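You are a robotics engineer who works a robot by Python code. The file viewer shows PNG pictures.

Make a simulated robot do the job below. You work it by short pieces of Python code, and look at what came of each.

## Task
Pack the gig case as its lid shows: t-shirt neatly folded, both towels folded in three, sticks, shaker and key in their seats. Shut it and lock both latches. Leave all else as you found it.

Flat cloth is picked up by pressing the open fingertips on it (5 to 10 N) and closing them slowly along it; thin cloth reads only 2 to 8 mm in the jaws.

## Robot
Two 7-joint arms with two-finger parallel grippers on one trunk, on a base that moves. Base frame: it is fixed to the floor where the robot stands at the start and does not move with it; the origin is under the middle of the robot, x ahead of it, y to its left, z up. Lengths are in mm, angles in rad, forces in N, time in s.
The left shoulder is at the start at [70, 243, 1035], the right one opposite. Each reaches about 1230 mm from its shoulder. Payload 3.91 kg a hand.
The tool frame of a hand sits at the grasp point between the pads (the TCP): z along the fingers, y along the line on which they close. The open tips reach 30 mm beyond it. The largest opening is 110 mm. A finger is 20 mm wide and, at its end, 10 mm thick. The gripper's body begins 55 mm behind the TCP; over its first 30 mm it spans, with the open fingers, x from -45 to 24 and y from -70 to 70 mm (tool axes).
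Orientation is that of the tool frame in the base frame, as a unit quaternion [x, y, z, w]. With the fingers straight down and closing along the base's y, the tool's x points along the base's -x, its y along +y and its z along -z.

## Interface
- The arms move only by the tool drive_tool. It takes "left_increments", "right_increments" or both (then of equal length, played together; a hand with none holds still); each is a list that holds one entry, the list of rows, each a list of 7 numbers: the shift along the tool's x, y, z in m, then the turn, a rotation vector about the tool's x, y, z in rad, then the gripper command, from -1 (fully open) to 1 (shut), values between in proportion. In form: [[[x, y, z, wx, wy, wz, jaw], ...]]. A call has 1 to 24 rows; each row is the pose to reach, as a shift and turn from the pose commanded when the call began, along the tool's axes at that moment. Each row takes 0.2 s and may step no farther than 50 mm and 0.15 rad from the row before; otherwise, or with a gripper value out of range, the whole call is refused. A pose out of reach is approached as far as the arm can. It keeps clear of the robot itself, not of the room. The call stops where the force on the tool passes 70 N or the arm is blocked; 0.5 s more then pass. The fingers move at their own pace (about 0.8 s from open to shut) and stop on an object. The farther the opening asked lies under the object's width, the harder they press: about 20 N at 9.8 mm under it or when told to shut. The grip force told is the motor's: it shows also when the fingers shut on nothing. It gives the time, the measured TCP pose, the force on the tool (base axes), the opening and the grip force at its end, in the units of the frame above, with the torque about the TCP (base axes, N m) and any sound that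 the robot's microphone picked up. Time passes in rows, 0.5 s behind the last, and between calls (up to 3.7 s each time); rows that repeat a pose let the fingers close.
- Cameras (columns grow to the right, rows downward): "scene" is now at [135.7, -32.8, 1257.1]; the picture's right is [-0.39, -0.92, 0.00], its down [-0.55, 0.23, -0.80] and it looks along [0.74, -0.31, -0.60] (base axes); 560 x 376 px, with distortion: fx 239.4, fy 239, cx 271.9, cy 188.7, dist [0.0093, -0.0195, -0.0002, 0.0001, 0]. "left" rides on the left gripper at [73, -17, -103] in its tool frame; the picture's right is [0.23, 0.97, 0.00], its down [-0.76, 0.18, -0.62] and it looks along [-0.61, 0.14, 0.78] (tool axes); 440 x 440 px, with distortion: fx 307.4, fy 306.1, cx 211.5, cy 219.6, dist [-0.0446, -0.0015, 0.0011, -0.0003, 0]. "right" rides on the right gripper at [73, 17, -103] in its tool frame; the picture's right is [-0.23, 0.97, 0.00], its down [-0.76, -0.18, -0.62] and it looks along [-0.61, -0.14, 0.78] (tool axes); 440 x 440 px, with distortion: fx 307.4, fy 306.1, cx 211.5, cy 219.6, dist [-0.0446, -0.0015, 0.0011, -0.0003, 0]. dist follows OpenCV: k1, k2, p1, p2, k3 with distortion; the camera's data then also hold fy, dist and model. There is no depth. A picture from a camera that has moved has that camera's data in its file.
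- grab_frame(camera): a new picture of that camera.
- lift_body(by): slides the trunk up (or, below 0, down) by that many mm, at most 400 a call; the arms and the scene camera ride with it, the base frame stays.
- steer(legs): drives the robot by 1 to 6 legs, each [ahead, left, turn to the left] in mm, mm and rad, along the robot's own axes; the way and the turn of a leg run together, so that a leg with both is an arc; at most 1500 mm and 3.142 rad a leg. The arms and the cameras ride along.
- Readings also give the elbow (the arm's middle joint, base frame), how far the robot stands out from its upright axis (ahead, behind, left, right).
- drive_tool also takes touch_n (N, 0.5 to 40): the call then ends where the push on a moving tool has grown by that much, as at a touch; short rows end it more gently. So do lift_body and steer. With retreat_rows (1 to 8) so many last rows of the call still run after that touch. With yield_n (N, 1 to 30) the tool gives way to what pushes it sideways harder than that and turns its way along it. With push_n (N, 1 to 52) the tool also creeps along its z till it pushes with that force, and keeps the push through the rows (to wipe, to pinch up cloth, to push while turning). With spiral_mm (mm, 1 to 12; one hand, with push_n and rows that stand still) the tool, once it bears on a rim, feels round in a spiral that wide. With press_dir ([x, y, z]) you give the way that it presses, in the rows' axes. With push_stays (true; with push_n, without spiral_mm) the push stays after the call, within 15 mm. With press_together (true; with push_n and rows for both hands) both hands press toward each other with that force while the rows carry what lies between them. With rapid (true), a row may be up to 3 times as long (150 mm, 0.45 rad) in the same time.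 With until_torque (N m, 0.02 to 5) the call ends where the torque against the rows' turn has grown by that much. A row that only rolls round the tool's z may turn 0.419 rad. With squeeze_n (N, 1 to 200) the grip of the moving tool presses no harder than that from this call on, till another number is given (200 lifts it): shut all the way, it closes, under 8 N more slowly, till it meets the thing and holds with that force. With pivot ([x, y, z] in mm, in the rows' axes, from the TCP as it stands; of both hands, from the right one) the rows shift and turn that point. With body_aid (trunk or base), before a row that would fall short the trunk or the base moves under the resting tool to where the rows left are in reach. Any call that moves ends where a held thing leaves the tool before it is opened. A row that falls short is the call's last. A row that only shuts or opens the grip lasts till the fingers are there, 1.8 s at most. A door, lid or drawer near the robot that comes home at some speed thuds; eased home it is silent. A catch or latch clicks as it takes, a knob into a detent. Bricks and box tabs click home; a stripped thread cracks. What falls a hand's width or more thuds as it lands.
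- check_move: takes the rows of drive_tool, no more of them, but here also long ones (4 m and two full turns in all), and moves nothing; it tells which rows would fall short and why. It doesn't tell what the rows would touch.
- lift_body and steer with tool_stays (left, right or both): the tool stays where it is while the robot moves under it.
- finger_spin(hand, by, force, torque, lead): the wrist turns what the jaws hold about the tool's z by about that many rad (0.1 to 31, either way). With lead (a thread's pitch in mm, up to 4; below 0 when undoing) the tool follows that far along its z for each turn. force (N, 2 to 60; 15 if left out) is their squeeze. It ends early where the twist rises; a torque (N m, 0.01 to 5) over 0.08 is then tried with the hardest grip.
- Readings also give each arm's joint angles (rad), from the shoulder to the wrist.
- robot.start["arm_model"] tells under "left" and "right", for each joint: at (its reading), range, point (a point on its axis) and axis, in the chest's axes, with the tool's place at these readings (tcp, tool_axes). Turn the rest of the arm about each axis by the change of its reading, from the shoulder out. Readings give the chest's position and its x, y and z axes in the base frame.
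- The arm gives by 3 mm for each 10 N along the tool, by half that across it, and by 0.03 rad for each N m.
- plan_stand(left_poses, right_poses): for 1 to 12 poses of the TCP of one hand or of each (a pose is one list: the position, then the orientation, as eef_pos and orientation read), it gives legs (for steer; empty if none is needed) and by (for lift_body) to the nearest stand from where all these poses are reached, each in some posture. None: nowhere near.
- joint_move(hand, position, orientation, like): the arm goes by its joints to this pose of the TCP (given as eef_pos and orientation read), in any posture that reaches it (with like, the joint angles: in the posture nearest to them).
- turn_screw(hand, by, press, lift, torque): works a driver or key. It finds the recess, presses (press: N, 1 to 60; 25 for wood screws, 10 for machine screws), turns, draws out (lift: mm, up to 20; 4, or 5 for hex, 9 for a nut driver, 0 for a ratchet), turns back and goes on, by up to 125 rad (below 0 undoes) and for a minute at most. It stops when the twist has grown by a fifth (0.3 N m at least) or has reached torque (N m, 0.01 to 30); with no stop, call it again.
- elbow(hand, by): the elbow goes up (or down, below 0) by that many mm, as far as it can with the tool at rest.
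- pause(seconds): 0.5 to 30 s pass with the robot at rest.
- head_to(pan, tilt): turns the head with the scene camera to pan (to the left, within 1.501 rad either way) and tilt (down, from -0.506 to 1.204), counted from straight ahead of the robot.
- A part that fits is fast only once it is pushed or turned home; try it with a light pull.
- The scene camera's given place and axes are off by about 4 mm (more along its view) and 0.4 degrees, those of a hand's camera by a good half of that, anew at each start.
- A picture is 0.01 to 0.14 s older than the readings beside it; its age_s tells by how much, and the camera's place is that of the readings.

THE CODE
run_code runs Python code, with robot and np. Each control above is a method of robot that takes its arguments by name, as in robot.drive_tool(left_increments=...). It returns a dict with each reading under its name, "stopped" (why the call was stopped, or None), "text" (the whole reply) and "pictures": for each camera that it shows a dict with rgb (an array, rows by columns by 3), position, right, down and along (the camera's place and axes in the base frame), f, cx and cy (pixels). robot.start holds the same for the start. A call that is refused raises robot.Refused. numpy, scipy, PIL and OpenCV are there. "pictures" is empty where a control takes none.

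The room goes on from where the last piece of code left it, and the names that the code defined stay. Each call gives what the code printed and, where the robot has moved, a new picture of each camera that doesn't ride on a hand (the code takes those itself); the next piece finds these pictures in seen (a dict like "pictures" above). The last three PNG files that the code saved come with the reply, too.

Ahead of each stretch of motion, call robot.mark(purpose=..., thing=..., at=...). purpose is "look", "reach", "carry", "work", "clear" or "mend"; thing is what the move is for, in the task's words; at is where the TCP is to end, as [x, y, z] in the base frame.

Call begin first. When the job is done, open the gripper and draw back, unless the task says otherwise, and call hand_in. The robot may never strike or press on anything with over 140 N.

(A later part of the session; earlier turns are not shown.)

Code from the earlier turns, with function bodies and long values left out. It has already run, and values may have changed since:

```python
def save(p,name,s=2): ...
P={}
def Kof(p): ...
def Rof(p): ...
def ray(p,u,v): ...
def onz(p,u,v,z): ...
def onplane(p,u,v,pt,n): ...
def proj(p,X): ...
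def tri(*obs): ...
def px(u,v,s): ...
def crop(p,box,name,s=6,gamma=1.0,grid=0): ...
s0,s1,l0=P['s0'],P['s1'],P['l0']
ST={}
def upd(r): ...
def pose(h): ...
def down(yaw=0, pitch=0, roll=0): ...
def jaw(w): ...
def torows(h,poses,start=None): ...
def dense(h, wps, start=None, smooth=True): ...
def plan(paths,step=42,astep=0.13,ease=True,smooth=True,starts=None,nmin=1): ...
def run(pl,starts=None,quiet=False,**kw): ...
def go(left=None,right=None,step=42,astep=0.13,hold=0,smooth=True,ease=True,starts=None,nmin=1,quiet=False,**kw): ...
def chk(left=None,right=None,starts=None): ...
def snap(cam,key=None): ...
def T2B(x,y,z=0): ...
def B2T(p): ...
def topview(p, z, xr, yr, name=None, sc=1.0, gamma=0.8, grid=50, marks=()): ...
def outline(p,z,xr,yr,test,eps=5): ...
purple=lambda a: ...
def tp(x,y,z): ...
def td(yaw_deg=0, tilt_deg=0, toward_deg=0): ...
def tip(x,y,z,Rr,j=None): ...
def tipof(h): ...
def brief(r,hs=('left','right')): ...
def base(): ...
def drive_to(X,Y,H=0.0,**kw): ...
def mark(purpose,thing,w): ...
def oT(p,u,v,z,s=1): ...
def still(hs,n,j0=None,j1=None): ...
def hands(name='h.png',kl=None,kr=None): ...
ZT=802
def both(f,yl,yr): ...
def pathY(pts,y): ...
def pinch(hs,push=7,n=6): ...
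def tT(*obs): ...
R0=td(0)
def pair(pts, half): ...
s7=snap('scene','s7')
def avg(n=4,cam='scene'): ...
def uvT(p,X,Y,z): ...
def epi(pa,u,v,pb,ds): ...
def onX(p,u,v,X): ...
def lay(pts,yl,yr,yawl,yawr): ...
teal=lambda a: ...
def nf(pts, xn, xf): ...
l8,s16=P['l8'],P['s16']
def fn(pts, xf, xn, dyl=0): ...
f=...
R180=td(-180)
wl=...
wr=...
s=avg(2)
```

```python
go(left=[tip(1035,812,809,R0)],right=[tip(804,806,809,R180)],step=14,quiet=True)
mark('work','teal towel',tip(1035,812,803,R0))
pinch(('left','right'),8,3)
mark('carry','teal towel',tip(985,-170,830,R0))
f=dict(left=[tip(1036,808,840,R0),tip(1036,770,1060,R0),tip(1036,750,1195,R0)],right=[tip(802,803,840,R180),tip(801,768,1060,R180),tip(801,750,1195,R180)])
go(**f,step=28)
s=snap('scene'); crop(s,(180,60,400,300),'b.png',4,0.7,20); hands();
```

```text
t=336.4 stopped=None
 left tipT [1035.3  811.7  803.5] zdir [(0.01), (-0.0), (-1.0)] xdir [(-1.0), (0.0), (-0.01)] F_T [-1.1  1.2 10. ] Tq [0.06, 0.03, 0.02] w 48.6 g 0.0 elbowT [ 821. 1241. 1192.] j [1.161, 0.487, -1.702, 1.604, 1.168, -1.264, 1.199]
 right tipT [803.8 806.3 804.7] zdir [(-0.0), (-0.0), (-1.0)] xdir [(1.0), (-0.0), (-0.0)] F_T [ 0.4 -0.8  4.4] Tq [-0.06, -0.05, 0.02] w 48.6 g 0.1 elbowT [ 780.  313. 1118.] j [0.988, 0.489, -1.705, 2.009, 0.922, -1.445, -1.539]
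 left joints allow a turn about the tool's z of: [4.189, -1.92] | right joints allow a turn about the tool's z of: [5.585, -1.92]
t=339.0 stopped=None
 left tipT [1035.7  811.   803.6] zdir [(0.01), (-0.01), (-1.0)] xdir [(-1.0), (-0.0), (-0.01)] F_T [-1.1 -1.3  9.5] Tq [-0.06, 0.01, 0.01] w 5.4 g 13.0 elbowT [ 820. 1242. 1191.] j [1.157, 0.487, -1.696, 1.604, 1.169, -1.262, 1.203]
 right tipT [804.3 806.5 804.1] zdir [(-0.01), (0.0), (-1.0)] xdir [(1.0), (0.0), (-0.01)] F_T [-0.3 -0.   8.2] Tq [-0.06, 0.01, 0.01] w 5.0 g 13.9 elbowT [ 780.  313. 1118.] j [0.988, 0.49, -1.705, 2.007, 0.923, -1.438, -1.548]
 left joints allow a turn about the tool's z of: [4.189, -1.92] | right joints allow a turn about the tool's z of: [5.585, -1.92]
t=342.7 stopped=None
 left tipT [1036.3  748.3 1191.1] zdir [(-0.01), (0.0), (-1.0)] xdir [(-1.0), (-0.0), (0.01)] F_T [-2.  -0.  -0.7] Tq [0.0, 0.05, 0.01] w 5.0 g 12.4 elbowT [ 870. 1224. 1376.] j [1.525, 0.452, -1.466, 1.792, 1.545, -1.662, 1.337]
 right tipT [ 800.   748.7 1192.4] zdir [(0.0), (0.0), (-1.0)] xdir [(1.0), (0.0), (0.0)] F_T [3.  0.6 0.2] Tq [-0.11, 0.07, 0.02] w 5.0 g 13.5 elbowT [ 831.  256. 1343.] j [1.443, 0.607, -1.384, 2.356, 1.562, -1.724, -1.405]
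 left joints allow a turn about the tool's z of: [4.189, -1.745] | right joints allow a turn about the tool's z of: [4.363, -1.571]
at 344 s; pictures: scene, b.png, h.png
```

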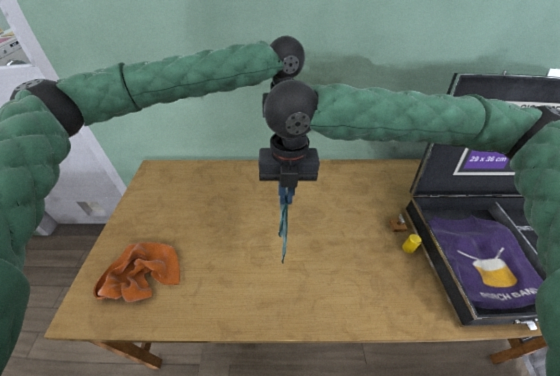

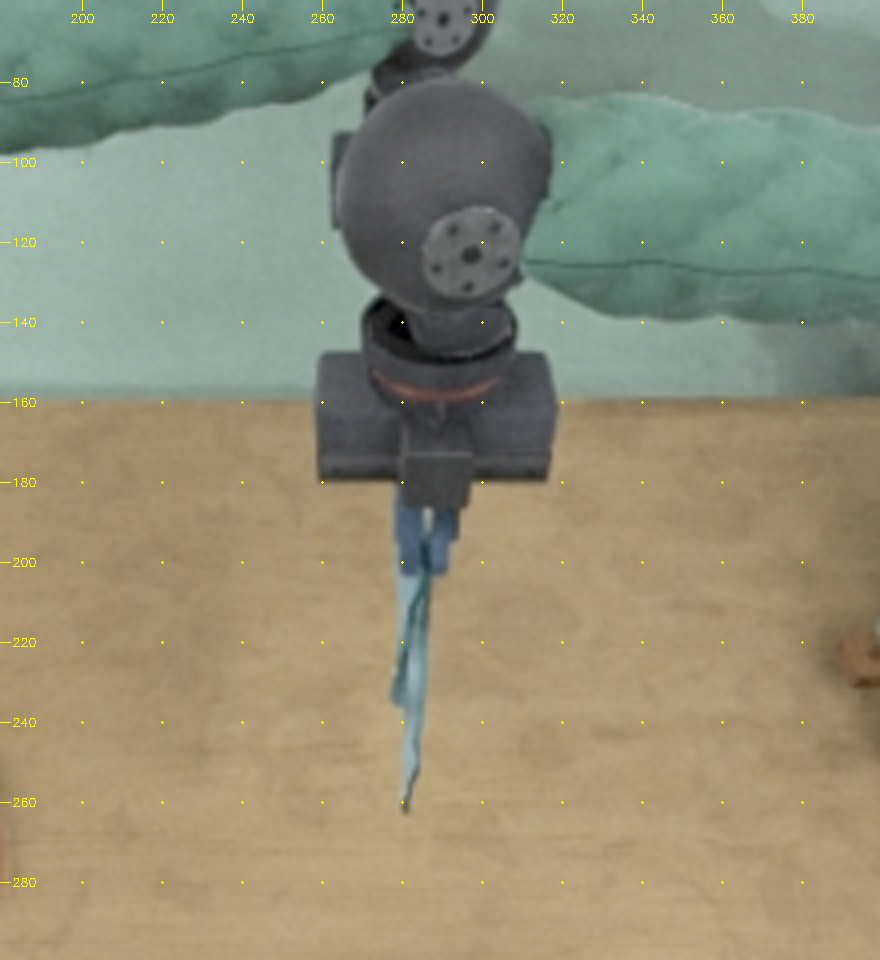

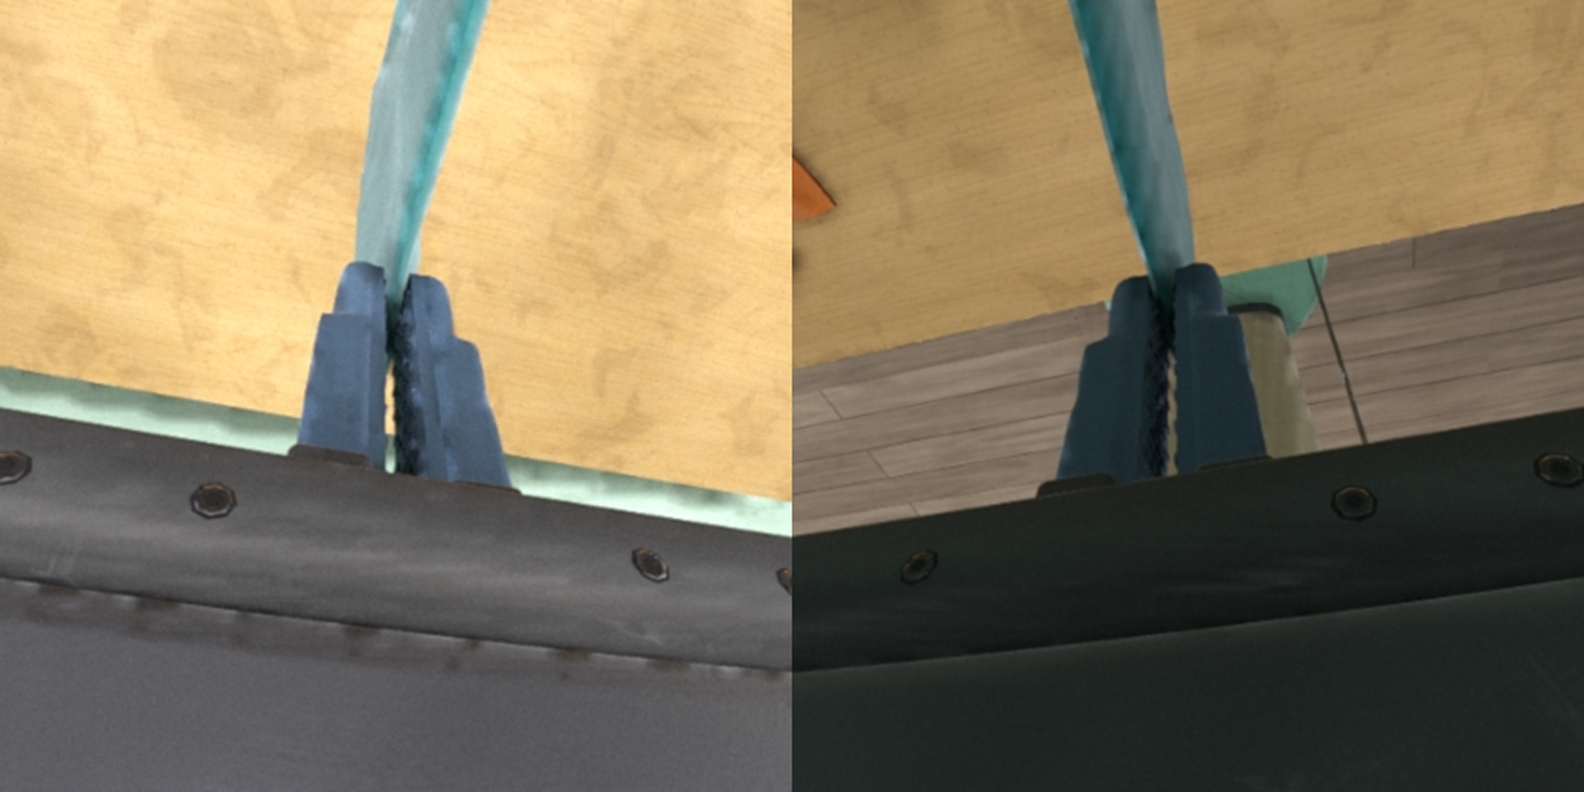

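```python
print('rail foot',oT(s0,930,890,0,3),oT(s0,1100,1100,0,3),oT(s7,1160,1020,0,3),oT(s7,1180,1120,0,3))
# rail top outer/inner edges: intersect viewing planes of two pictures
def vplane(p,a,b,s):
    o,d1=ray(p,*px(*a,s)); _,d2=ray(p,*px(*b,s)); n=np.cross(d1,d2); return o,n/np.linalg.norm(n)
def line2(A,B,xs):
    for x in xs:
        M=np.array([A[1],B[1],tp(1,0,0)]); print('   ',B2T(np.linalg.solve(M,[A[0]@A[1],B[0]@B[1],x])))
line2(vplane(s0,(700,262),(1670,745),3),vplane(s7,(1222,398),(1678,1050),3),[400,800,1200])
line2(vplane(l8,(770,25),(1318,190),3),vplane(s7,(1222,398),(1678,1050),3),[400,800,1200])
```

```text
rail foot [ 580.4 -620.5    0. ] [ 195.2 -612.     0. ] [ 645.4 -616.     0. ] [ 487.9 -601.5    0. ]
    [ 400.  -737.3  863.7]
    [ 800.  -699.9  887.3]
    [1200.  -662.6  911. ]
    [ 400.  -650.4  945.5]
    [ 800.  -641.7  942.2]
    [1200.  -632.9  938.9]
at 344 s; pictures: none, as the robot has not moved
```

```python
drive_to(235,-110,0); brief(ST)
s=avg(2); P['s20']=s; save(s,'s.png',3)
```

```text
base [232.416, -146.015, -0.009] chest z 1392.2 stopped None
t=350.9 stopped=None
 left tipT [ 967.9 -178.7 1190.8] zdir [(-0.01), (0.0), (-1.0)] xdir [(-1.0), (0.01), (0.01)] F_T [-2.4 -0.  -0.9] Tq [0.01, 0.04, 0.01] w 5.0 g 12.0 elbowT [ 808.  298. 1376.] j [1.525, 0.452, -1.466, 1.792, 1.545, -1.663, 1.337]
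 right tipT [ 731.2 -176.1 1192.1] zdir [(0.0), (0.0), (-1.0)] xdir [(1.0), (-0.01), (0.0)] F_T [1.8 0.5 0.5] Tq [-0.04, -0.12, 0.03] w 5.0 g 14.0 elbowT [ 758. -669. 1343.] j [1.443, 0.607, -1.384, 2.358, 1.562, -1.724, -1.405]
at 352 s; pictures: scene, s.png
```

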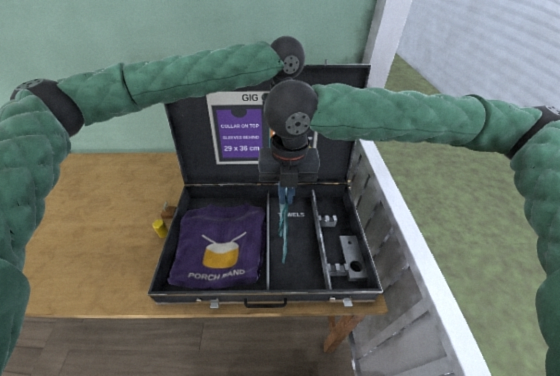

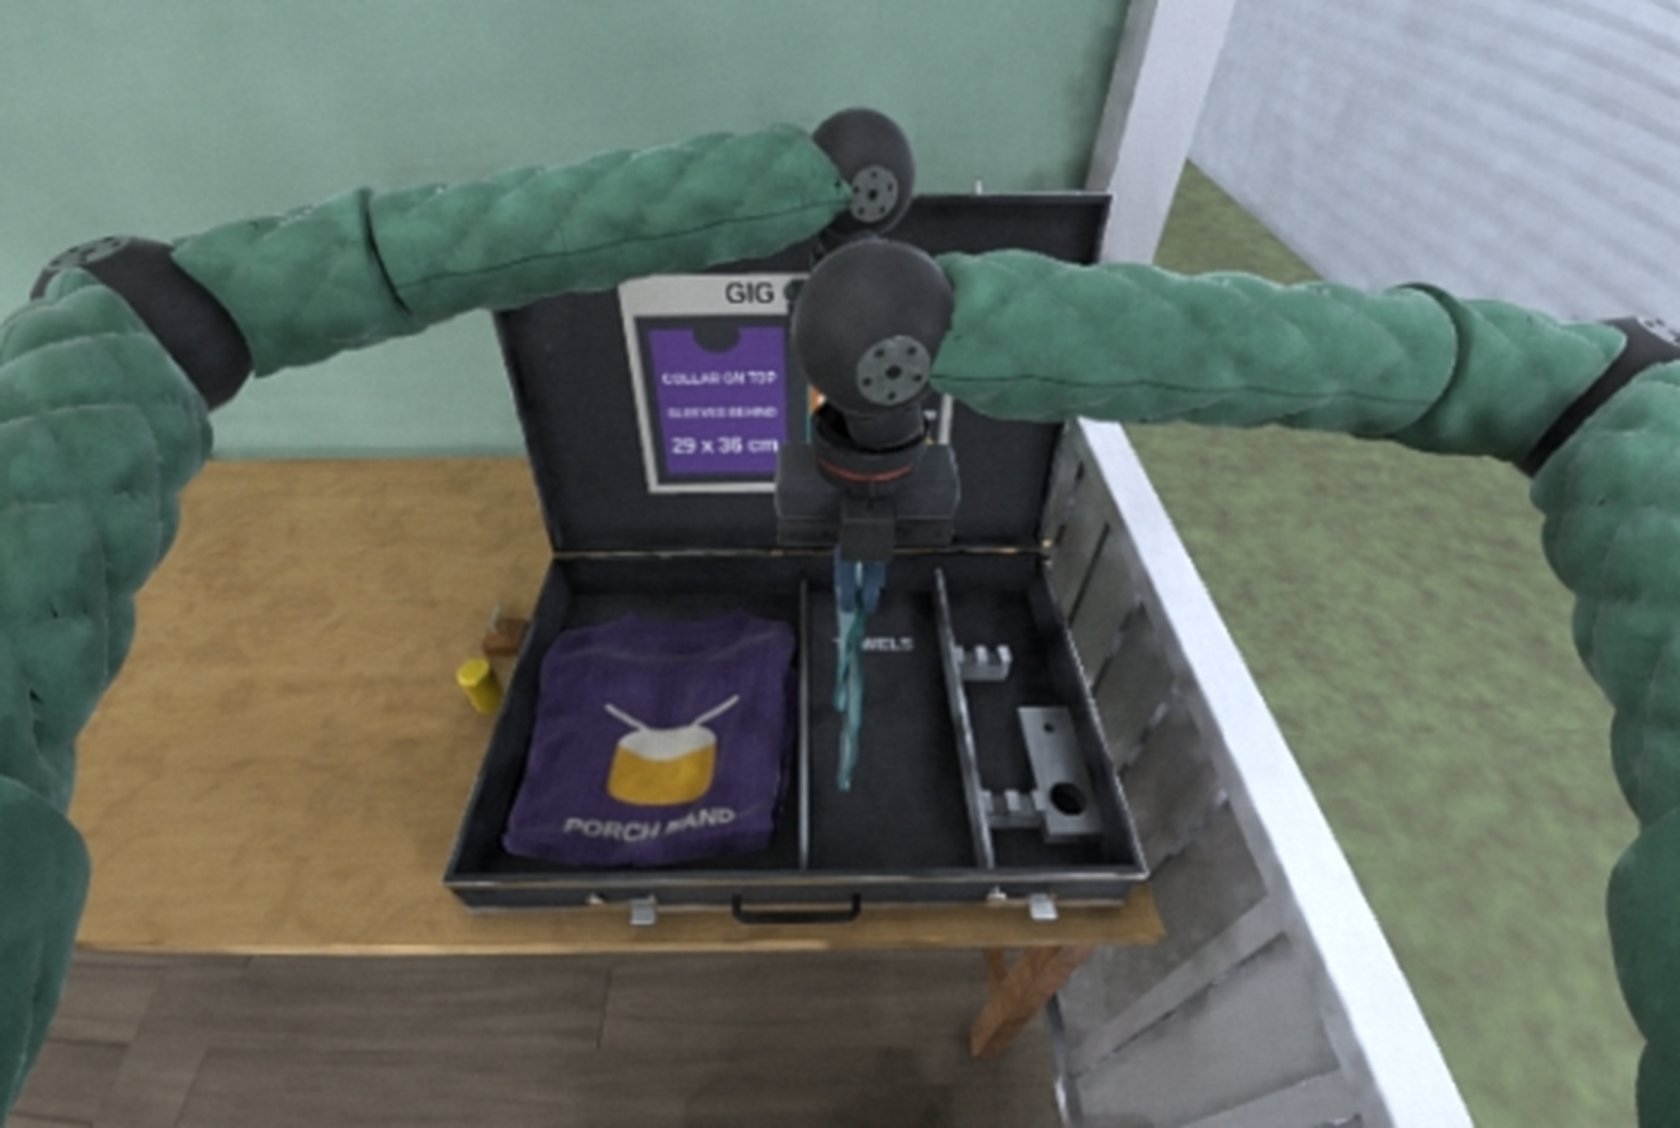

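```python
s=P['s20']
print('div1',oT(s,803,865,863,3),oT(s,803,582,863,3),'div2',oT(s,990,865,863,3),oT(s,939,571,863,3),'rim',oT(s,445,882,884,3),oT(s,1147,877,884,3))
print('bottom',onX(s,*px(846,790,3),711),'short',onX(s,*px(838,712,3),711))
XF,XN=982,747
f=fn([(-150,1130,0,90,None),(-147,1088,0,90,None),(-175,1076,0,90,None),(-210,1062,0,90,None),(-235,1032,0,90,None)],XF,XN)
chk(**f); go(**f,step=16)
s=avg(2); crop(s,(240,150,360,300),'a.png',7,0.6,10); hands();
```

```text
div1 [ 663.  -133.5  863. ] [1053.4 -132.2  863. ] div2 [ 661.1 -323.6  863. ] [1072.5 -324.2  863. ] rim [641.8 214.6 884. ] [ 639.8 -469.8  884. ]
bottom [ 711.  -177.1  929.6] short [ 711.  -166.2 1073. ]
every row is in reach
t=357.1 stopped=None
 left tipT [ 982.  -234.8 1031.8] zdir [(0.0), (0.0), (-1.0)] xdir [(-1.0), (0.0), (-0.0)] F_T [-1.5 -0.2 -0.6] Tq [0.04, 0.01, 0.01] w 5.0 g 12.5 elbowT [ 816.  242. 1293.] j [1.372, 0.346, -1.569, 1.663, 1.368, -1.522, 1.333]
 right tipT [ 746.8 -234.2 1032.4] zdir [(0.0), (0.0), (-1.0)] xdir [(1.0), (-0.0), (0.0)] F_T [1.3 0.3 0.5] Tq [-0.02, -0.04, 0.02] w 5.0 g 13.3 elbowT [ 694. -732. 1264.] j [1.251, 0.752, -1.552, 2.33, 1.251, -1.585, -1.58]
 left joints allow a turn about the tool's z of: [4.189, -1.745] | right joints allow a turn about the tool's z of: [4.712, -1.396]
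at 358 s; pictures: scene, a.png, h.png
```

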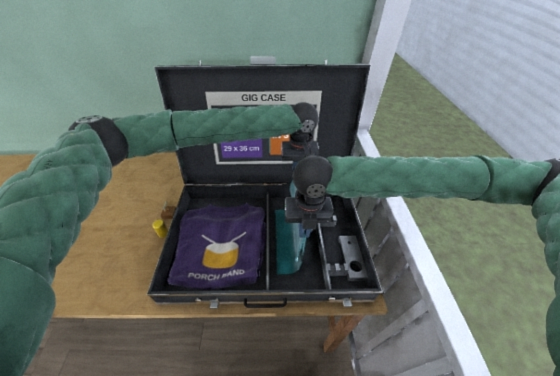

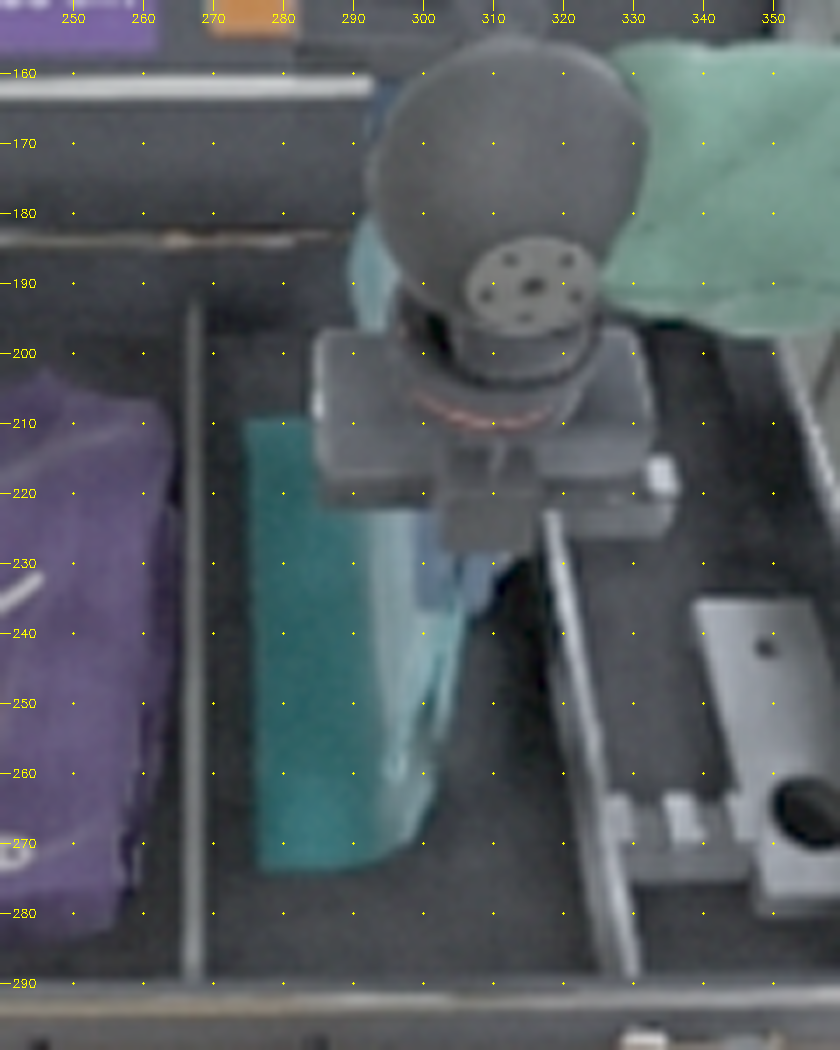

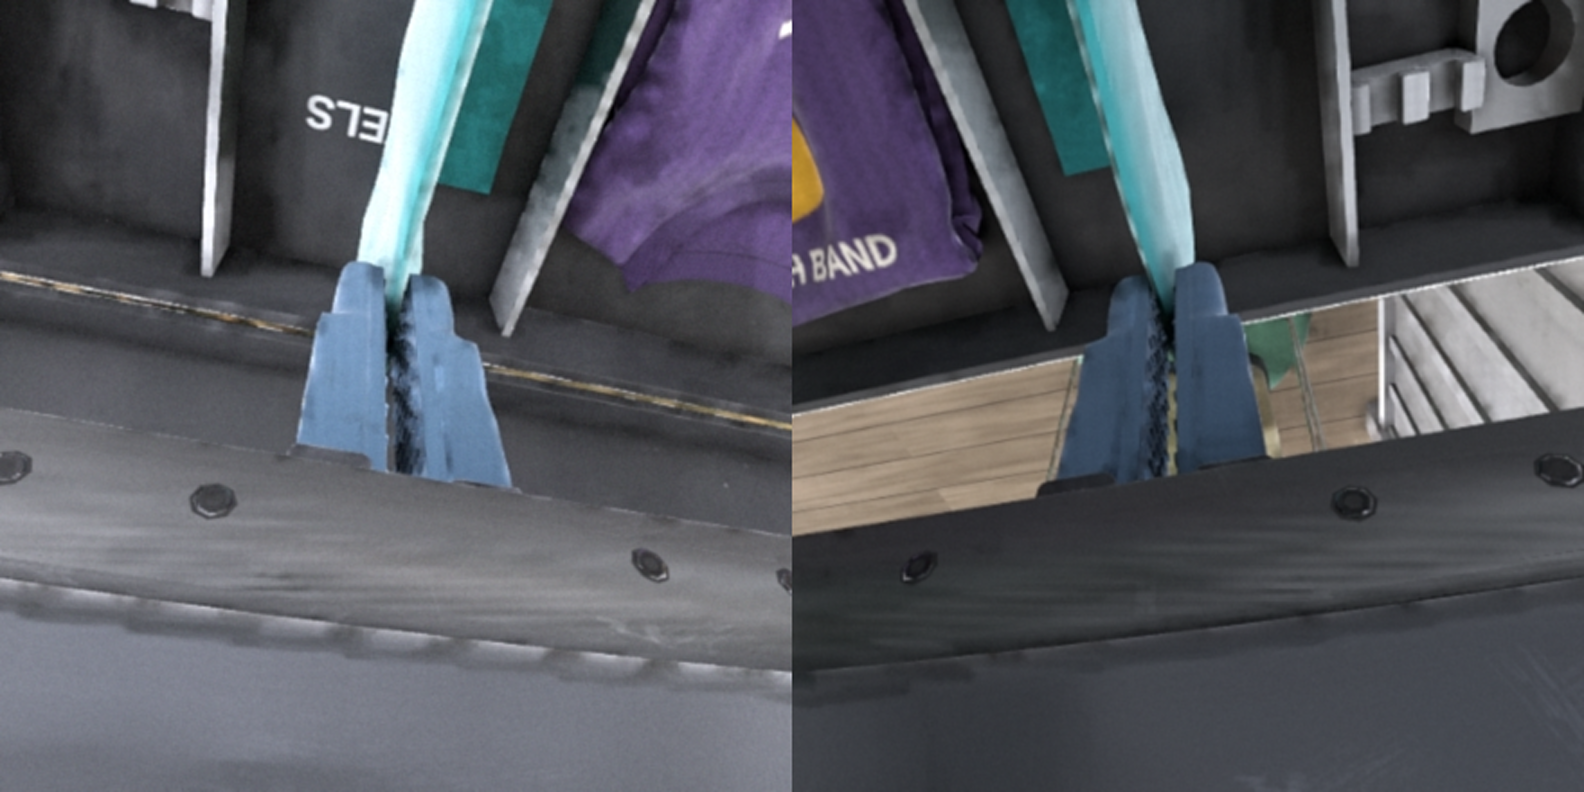

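```python
a,b=snap('left'),snap('right'); print(oT(a,489,193,816,1.8),oT(b,272,175,816,1.8))
f=fn([(-272,992,0,270,None),(-297,957,0,270,None),(-284,936,0,270,None),(-228,916,8,270,None),(-201,878,15,270,None),(-187,838,18,270,None)],XF,XN)
chk(**f); go(**f,step=14)
s=avg(2); crop(s,(220,150,360,300),'a.png',7,0.6,10); hands();
```

```text
[1004.7 -159.4  816. ] [ 734.6 -162.4  816. ]
every row is in reach
t=363.5 stopped=None
 left tipT [ 981.9 -187.5  838.3] zdir [(-0.0), (-0.31), (-0.95)] xdir [(-1.0), (0.0), (0.0)] F_T [-1.  -0.  -0.4] Tq [0.08, -0.01, 0.01] w 4.7 g 19.5 elbowT [ 747.  314. 1169.] j [1.096, 0.485, -1.56, 1.595, 1.274, -1.086, 1.114]
 right tipT [ 747.1 -188.4  837. ] zdir [(0.0), (-0.31), (-0.95)] xdir [(1.0), (-0.0), (0.0)] F_T [1.  0.1 1. ] Tq [0.08, 0.03, 0.02] w 4.7 g 13.3 elbowT [ 734. -608. 1163.] j [1.1, 0.482, -1.784, 2.023, 1.004, -1.709, -1.51]
 left joints allow a turn about the tool's z of: [4.014, -1.92] | right joints allow a turn about the tool's z of: [4.712, -1.571]
at 364 s; pictures: scene, a.png, h.png
```

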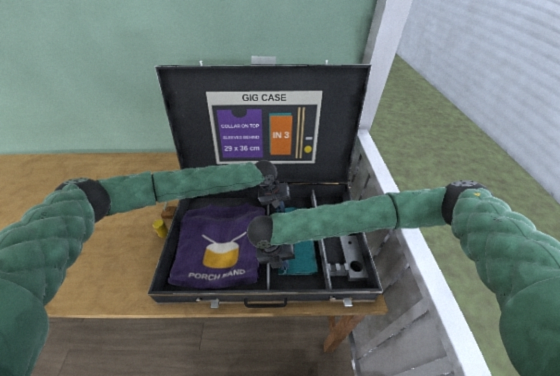

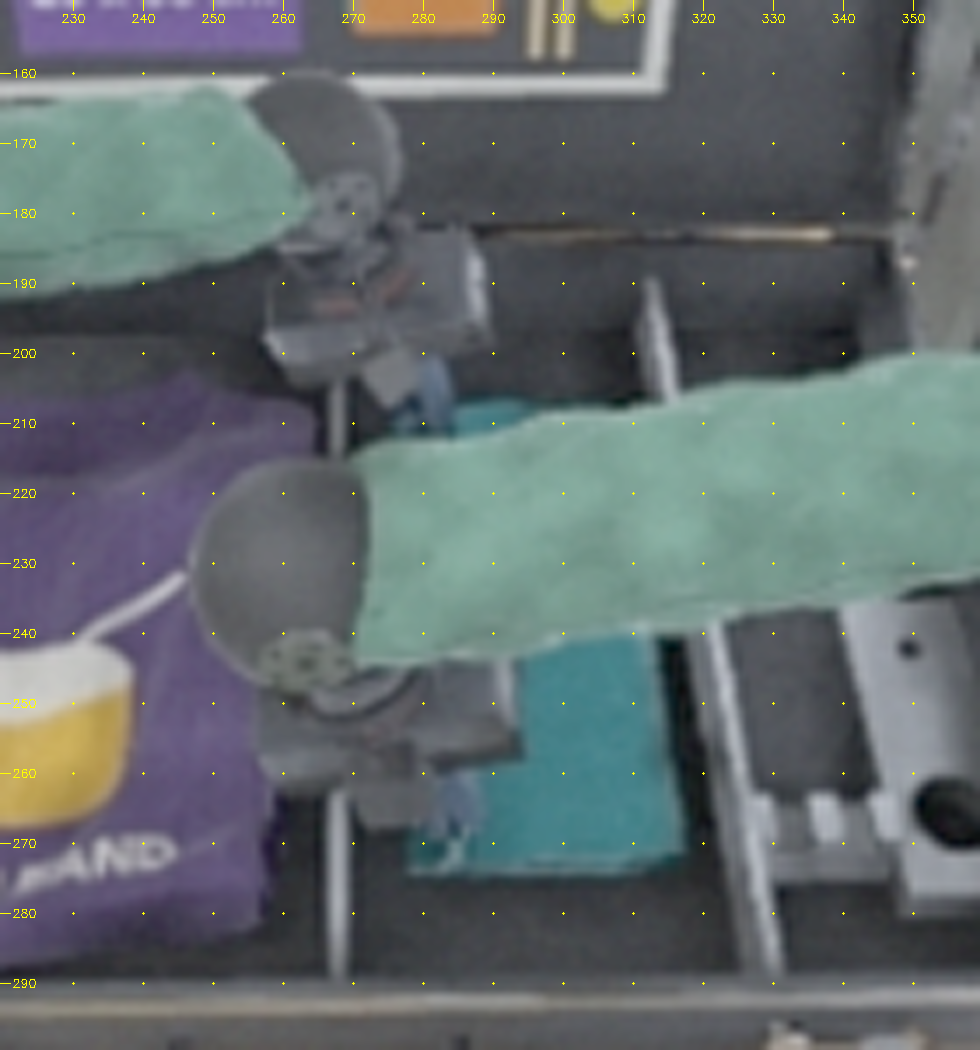

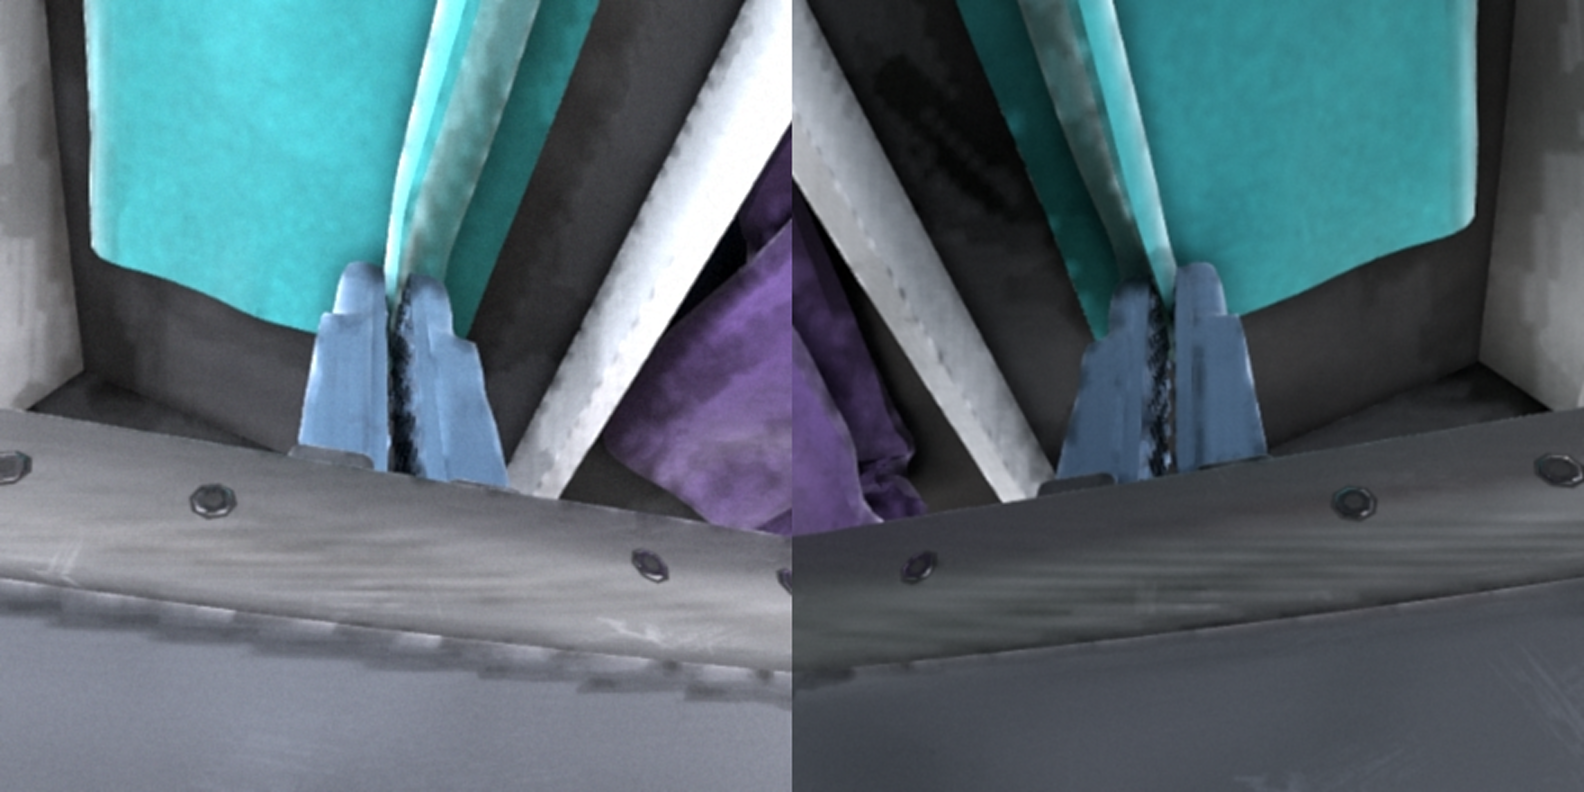

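```python
a,b=snap('left'),snap('right'); print('crease2',oT(a,92,245,822,1.8),oT(b,682,220,822,1.8),'end',oT(a,530,170,816,1.8),oT(b,255,200,816,1.8))
mark('clear','teal towel',tip(900,60,1080,R0))
r=upd(robot.drive_tool(**still(('left','right'),1,None,jaw(22))))
wl=[tip(XF,-172,868,td(0,14,270),jaw(28)),tip(XF-10,-150,950,td(0,4,270),jaw(40)),tip(860,110,1060,td(-15),jaw(50))]
wr=[tip(XN,-172,868,td(-180,14,270),jaw(28)),tip(XN,-185,950,td(-180,4,270),jaw(40)),tip(760,-400,1060,td(-150),jaw(50))]
go(left=wl,right=wr,step=32)
s=avg(3); P['s21']=s; topview(s,825,(620,1120),(-500,-80),'a.png',2.4,0.6); a,b=hands(kl='l11',kr='r11');
```

```text
crease2 [1006.4 -296.2  822. ] [ 730.8 -300.2  822. ] end [ 940.4 -163.3  816. ] [ 779.3 -167.6  816. ]
t=367.7 stopped=None
 left tipT [ 859.1  109.3 1061.1] zdir [(0.0), (-0.0), (-1.0)] xdir [(-0.97), (0.25), (-0.0)] F_T [-0.1 -0.2 -0.4] Tq [0.04, -0.03, 0.0] w 49.7 g 0.1 elbowT [ 607.  545. 1340.] j [1.393, 1.042, -1.588, 2.161, 1.391, -1.475, 0.881]
 right tipT [ 760.2 -399.3 1060.7] zdir [(-0.0), (-0.0), (-1.0)] xdir [(0.87), (0.5), (-0.0)] F_T [-0.6  0.3  0.9] Tq [-0.04, -0.09, 0.02] w 49.0 g 0.0 elbowT [ 556. -858. 1327.] j [1.314, 1.117, -1.545, 2.361, 1.34, -1.506, -2.424]
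 left joints allow a turn about the tool's z of: [3.84, -2.094] | right joints allow a turn about the tool's z of: [5.411, -0.524]
at 368 s; pictures: scene, a.png, h.png
```

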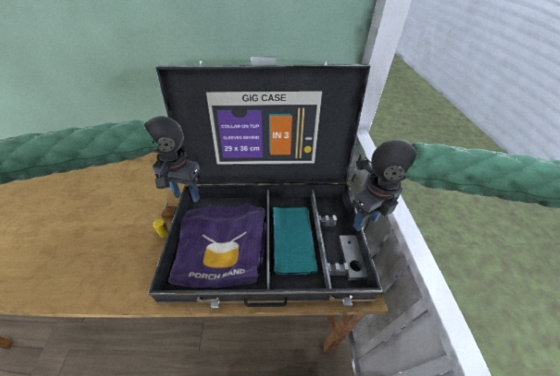

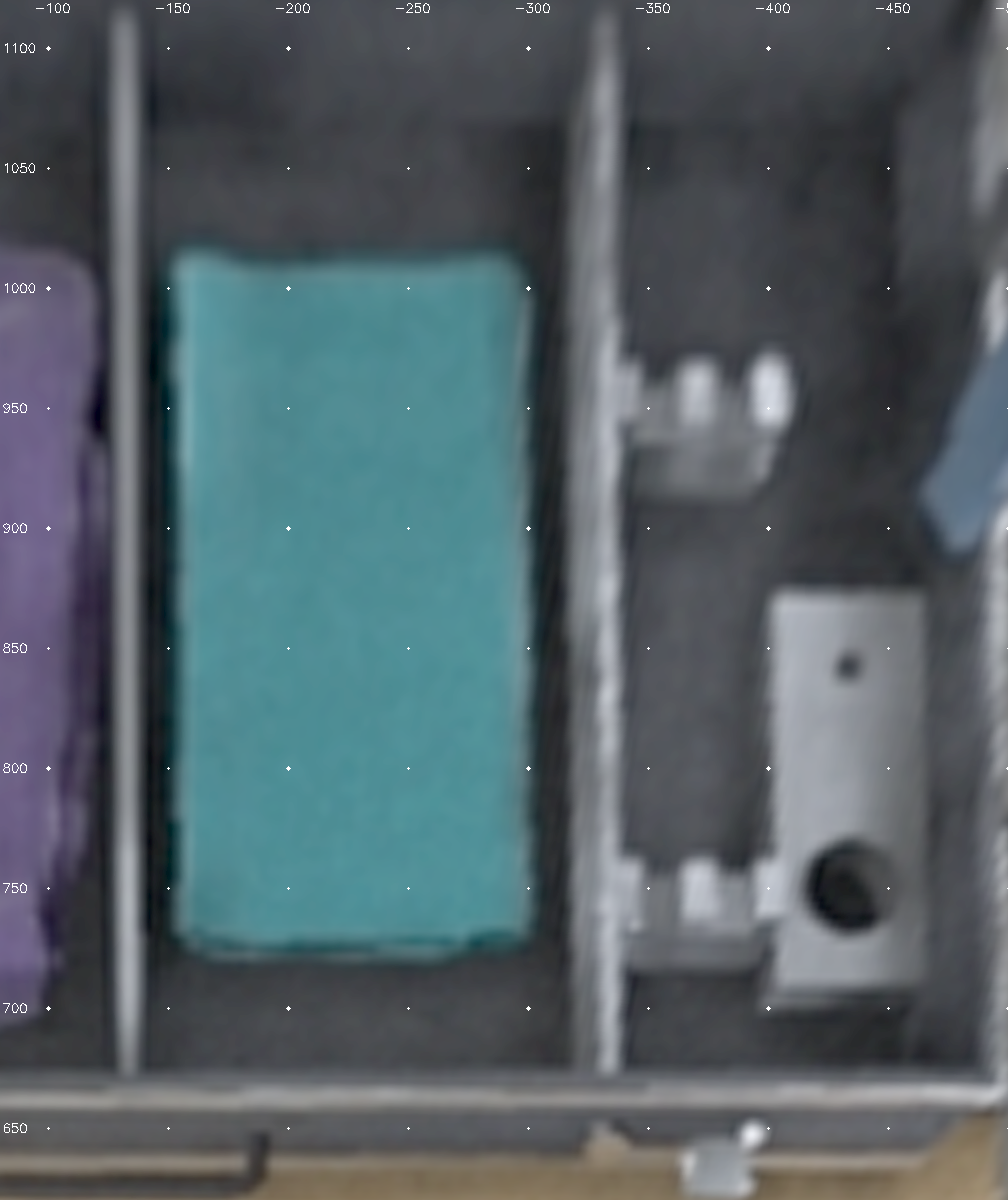

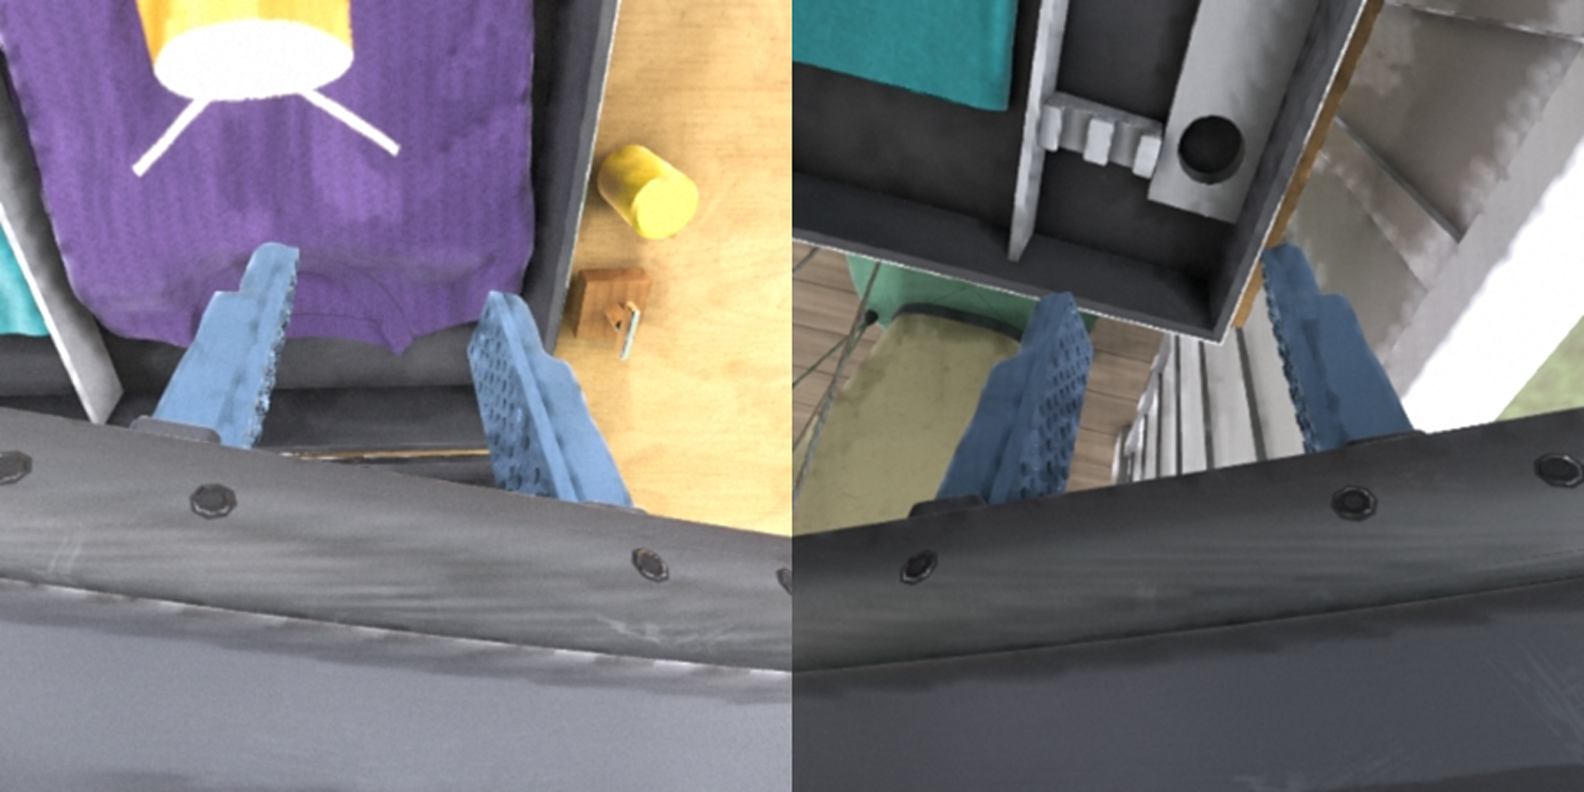

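```python
mark('reach','orange towel',tip(790,1110,ZT+7,R0))
drive_to(240,860,0); brief(ST)
s=avg(3); P['s22']=s; topview(s,812,(640,1000),(1000,1440),'a.png',2.5,0.9); a=avg(2,'left'); P['l12']=a; crop(a,(0,0,440,280),'b.png',3)
```

```text
base [241.019, 862.202, -0.01] chest z 1392.4 stopped None
t=373.8 stopped=None
 left tipT [ 870.4 1115.2 1061. ] zdir [(0.0), (0.0), (-1.0)] xdir [(-0.97), (0.25), (0.0)] F_T [-0.2 -0.2 -0.4] Tq [0.03, -0.03, 0.0] w 49.7 g 0.0 elbowT [ 618. 1551. 1340.] j [1.393, 1.042, -1.588, 2.162, 1.391, -1.477, 0.883]
 right tipT [ 772.6  606.4 1060.1] zdir [(-0.0), (-0.0), (-1.0)] xdir [(0.87), (0.5), (-0.0)] F_T [-0.3  0.3  0.5] Tq [-0.03, -0.04, 0.02] w 49.0 g 0.1 elbowT [ 569.  148. 1327.] j [1.314, 1.117, -1.546, 2.363, 1.339, -1.506, -2.421]
at 374 s; pictures: scene, a.png, b.png
```

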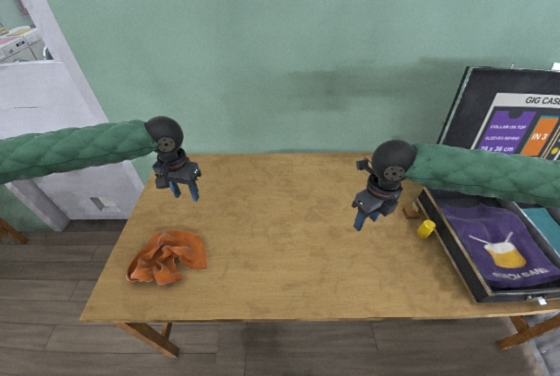

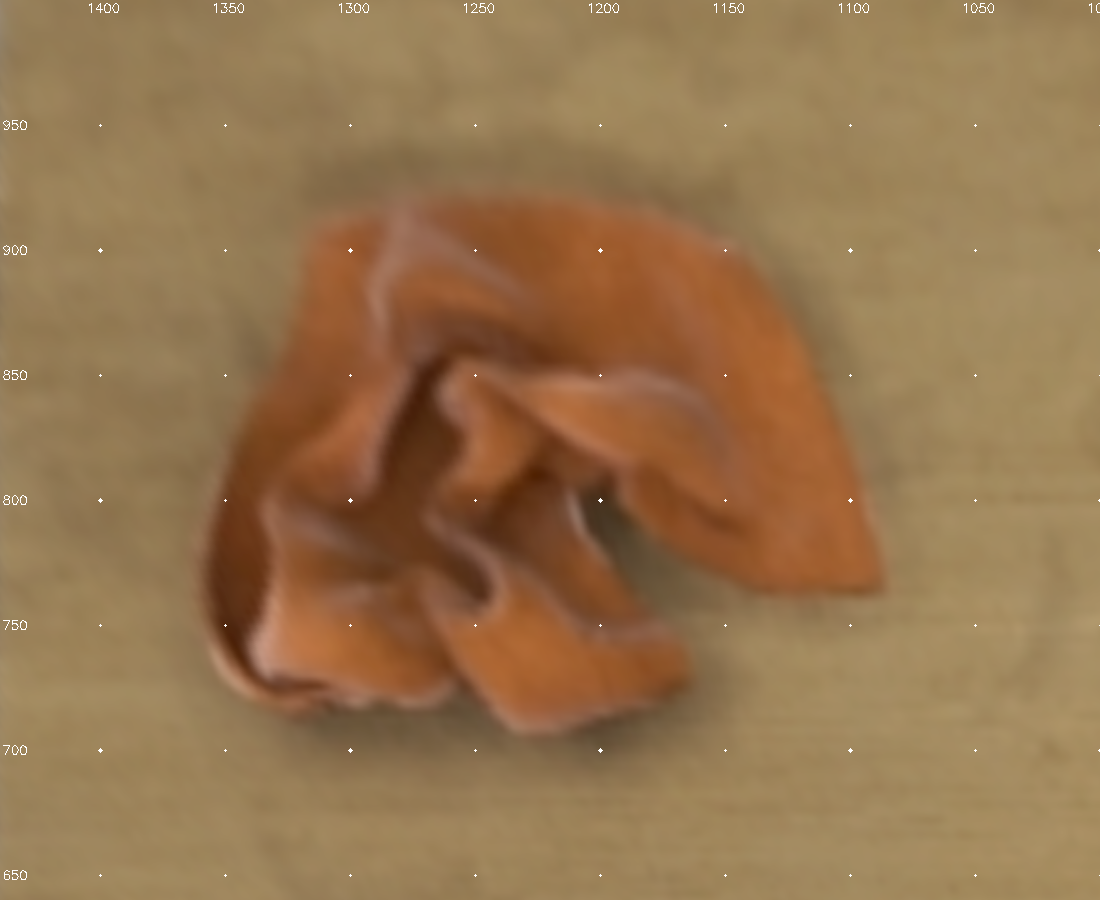

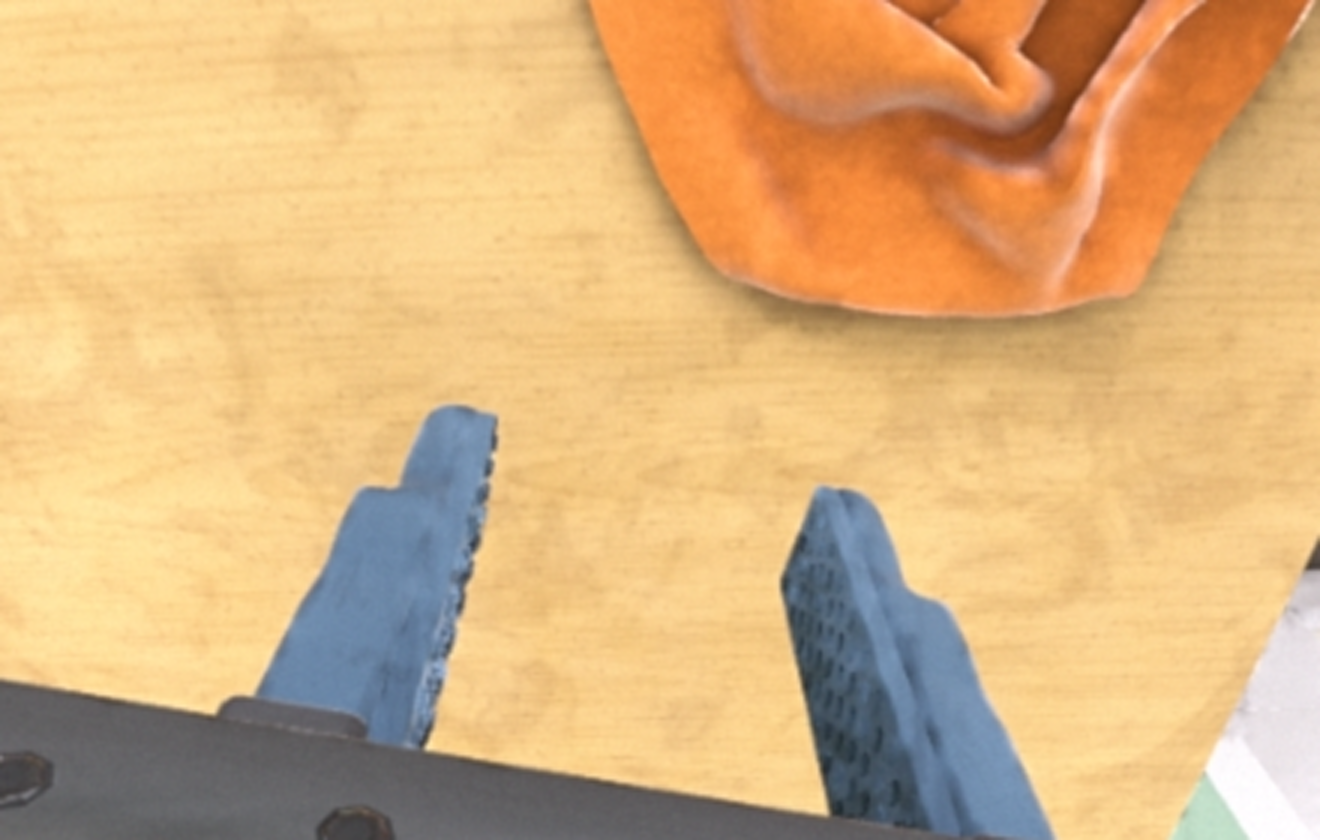

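```python
p=snap('scene','s23'); save(p,'a.png',2)
l,r=hands('b.png','l13','r13')
print(base(), tipof('left'), tipof('right'))
```

```text
[241.  862.2  -0. ] [ 870.4 1115.2 1061. ] [ 772.6  606.4 1060.1]
at 374 s; pictures: a.png, b.png
```

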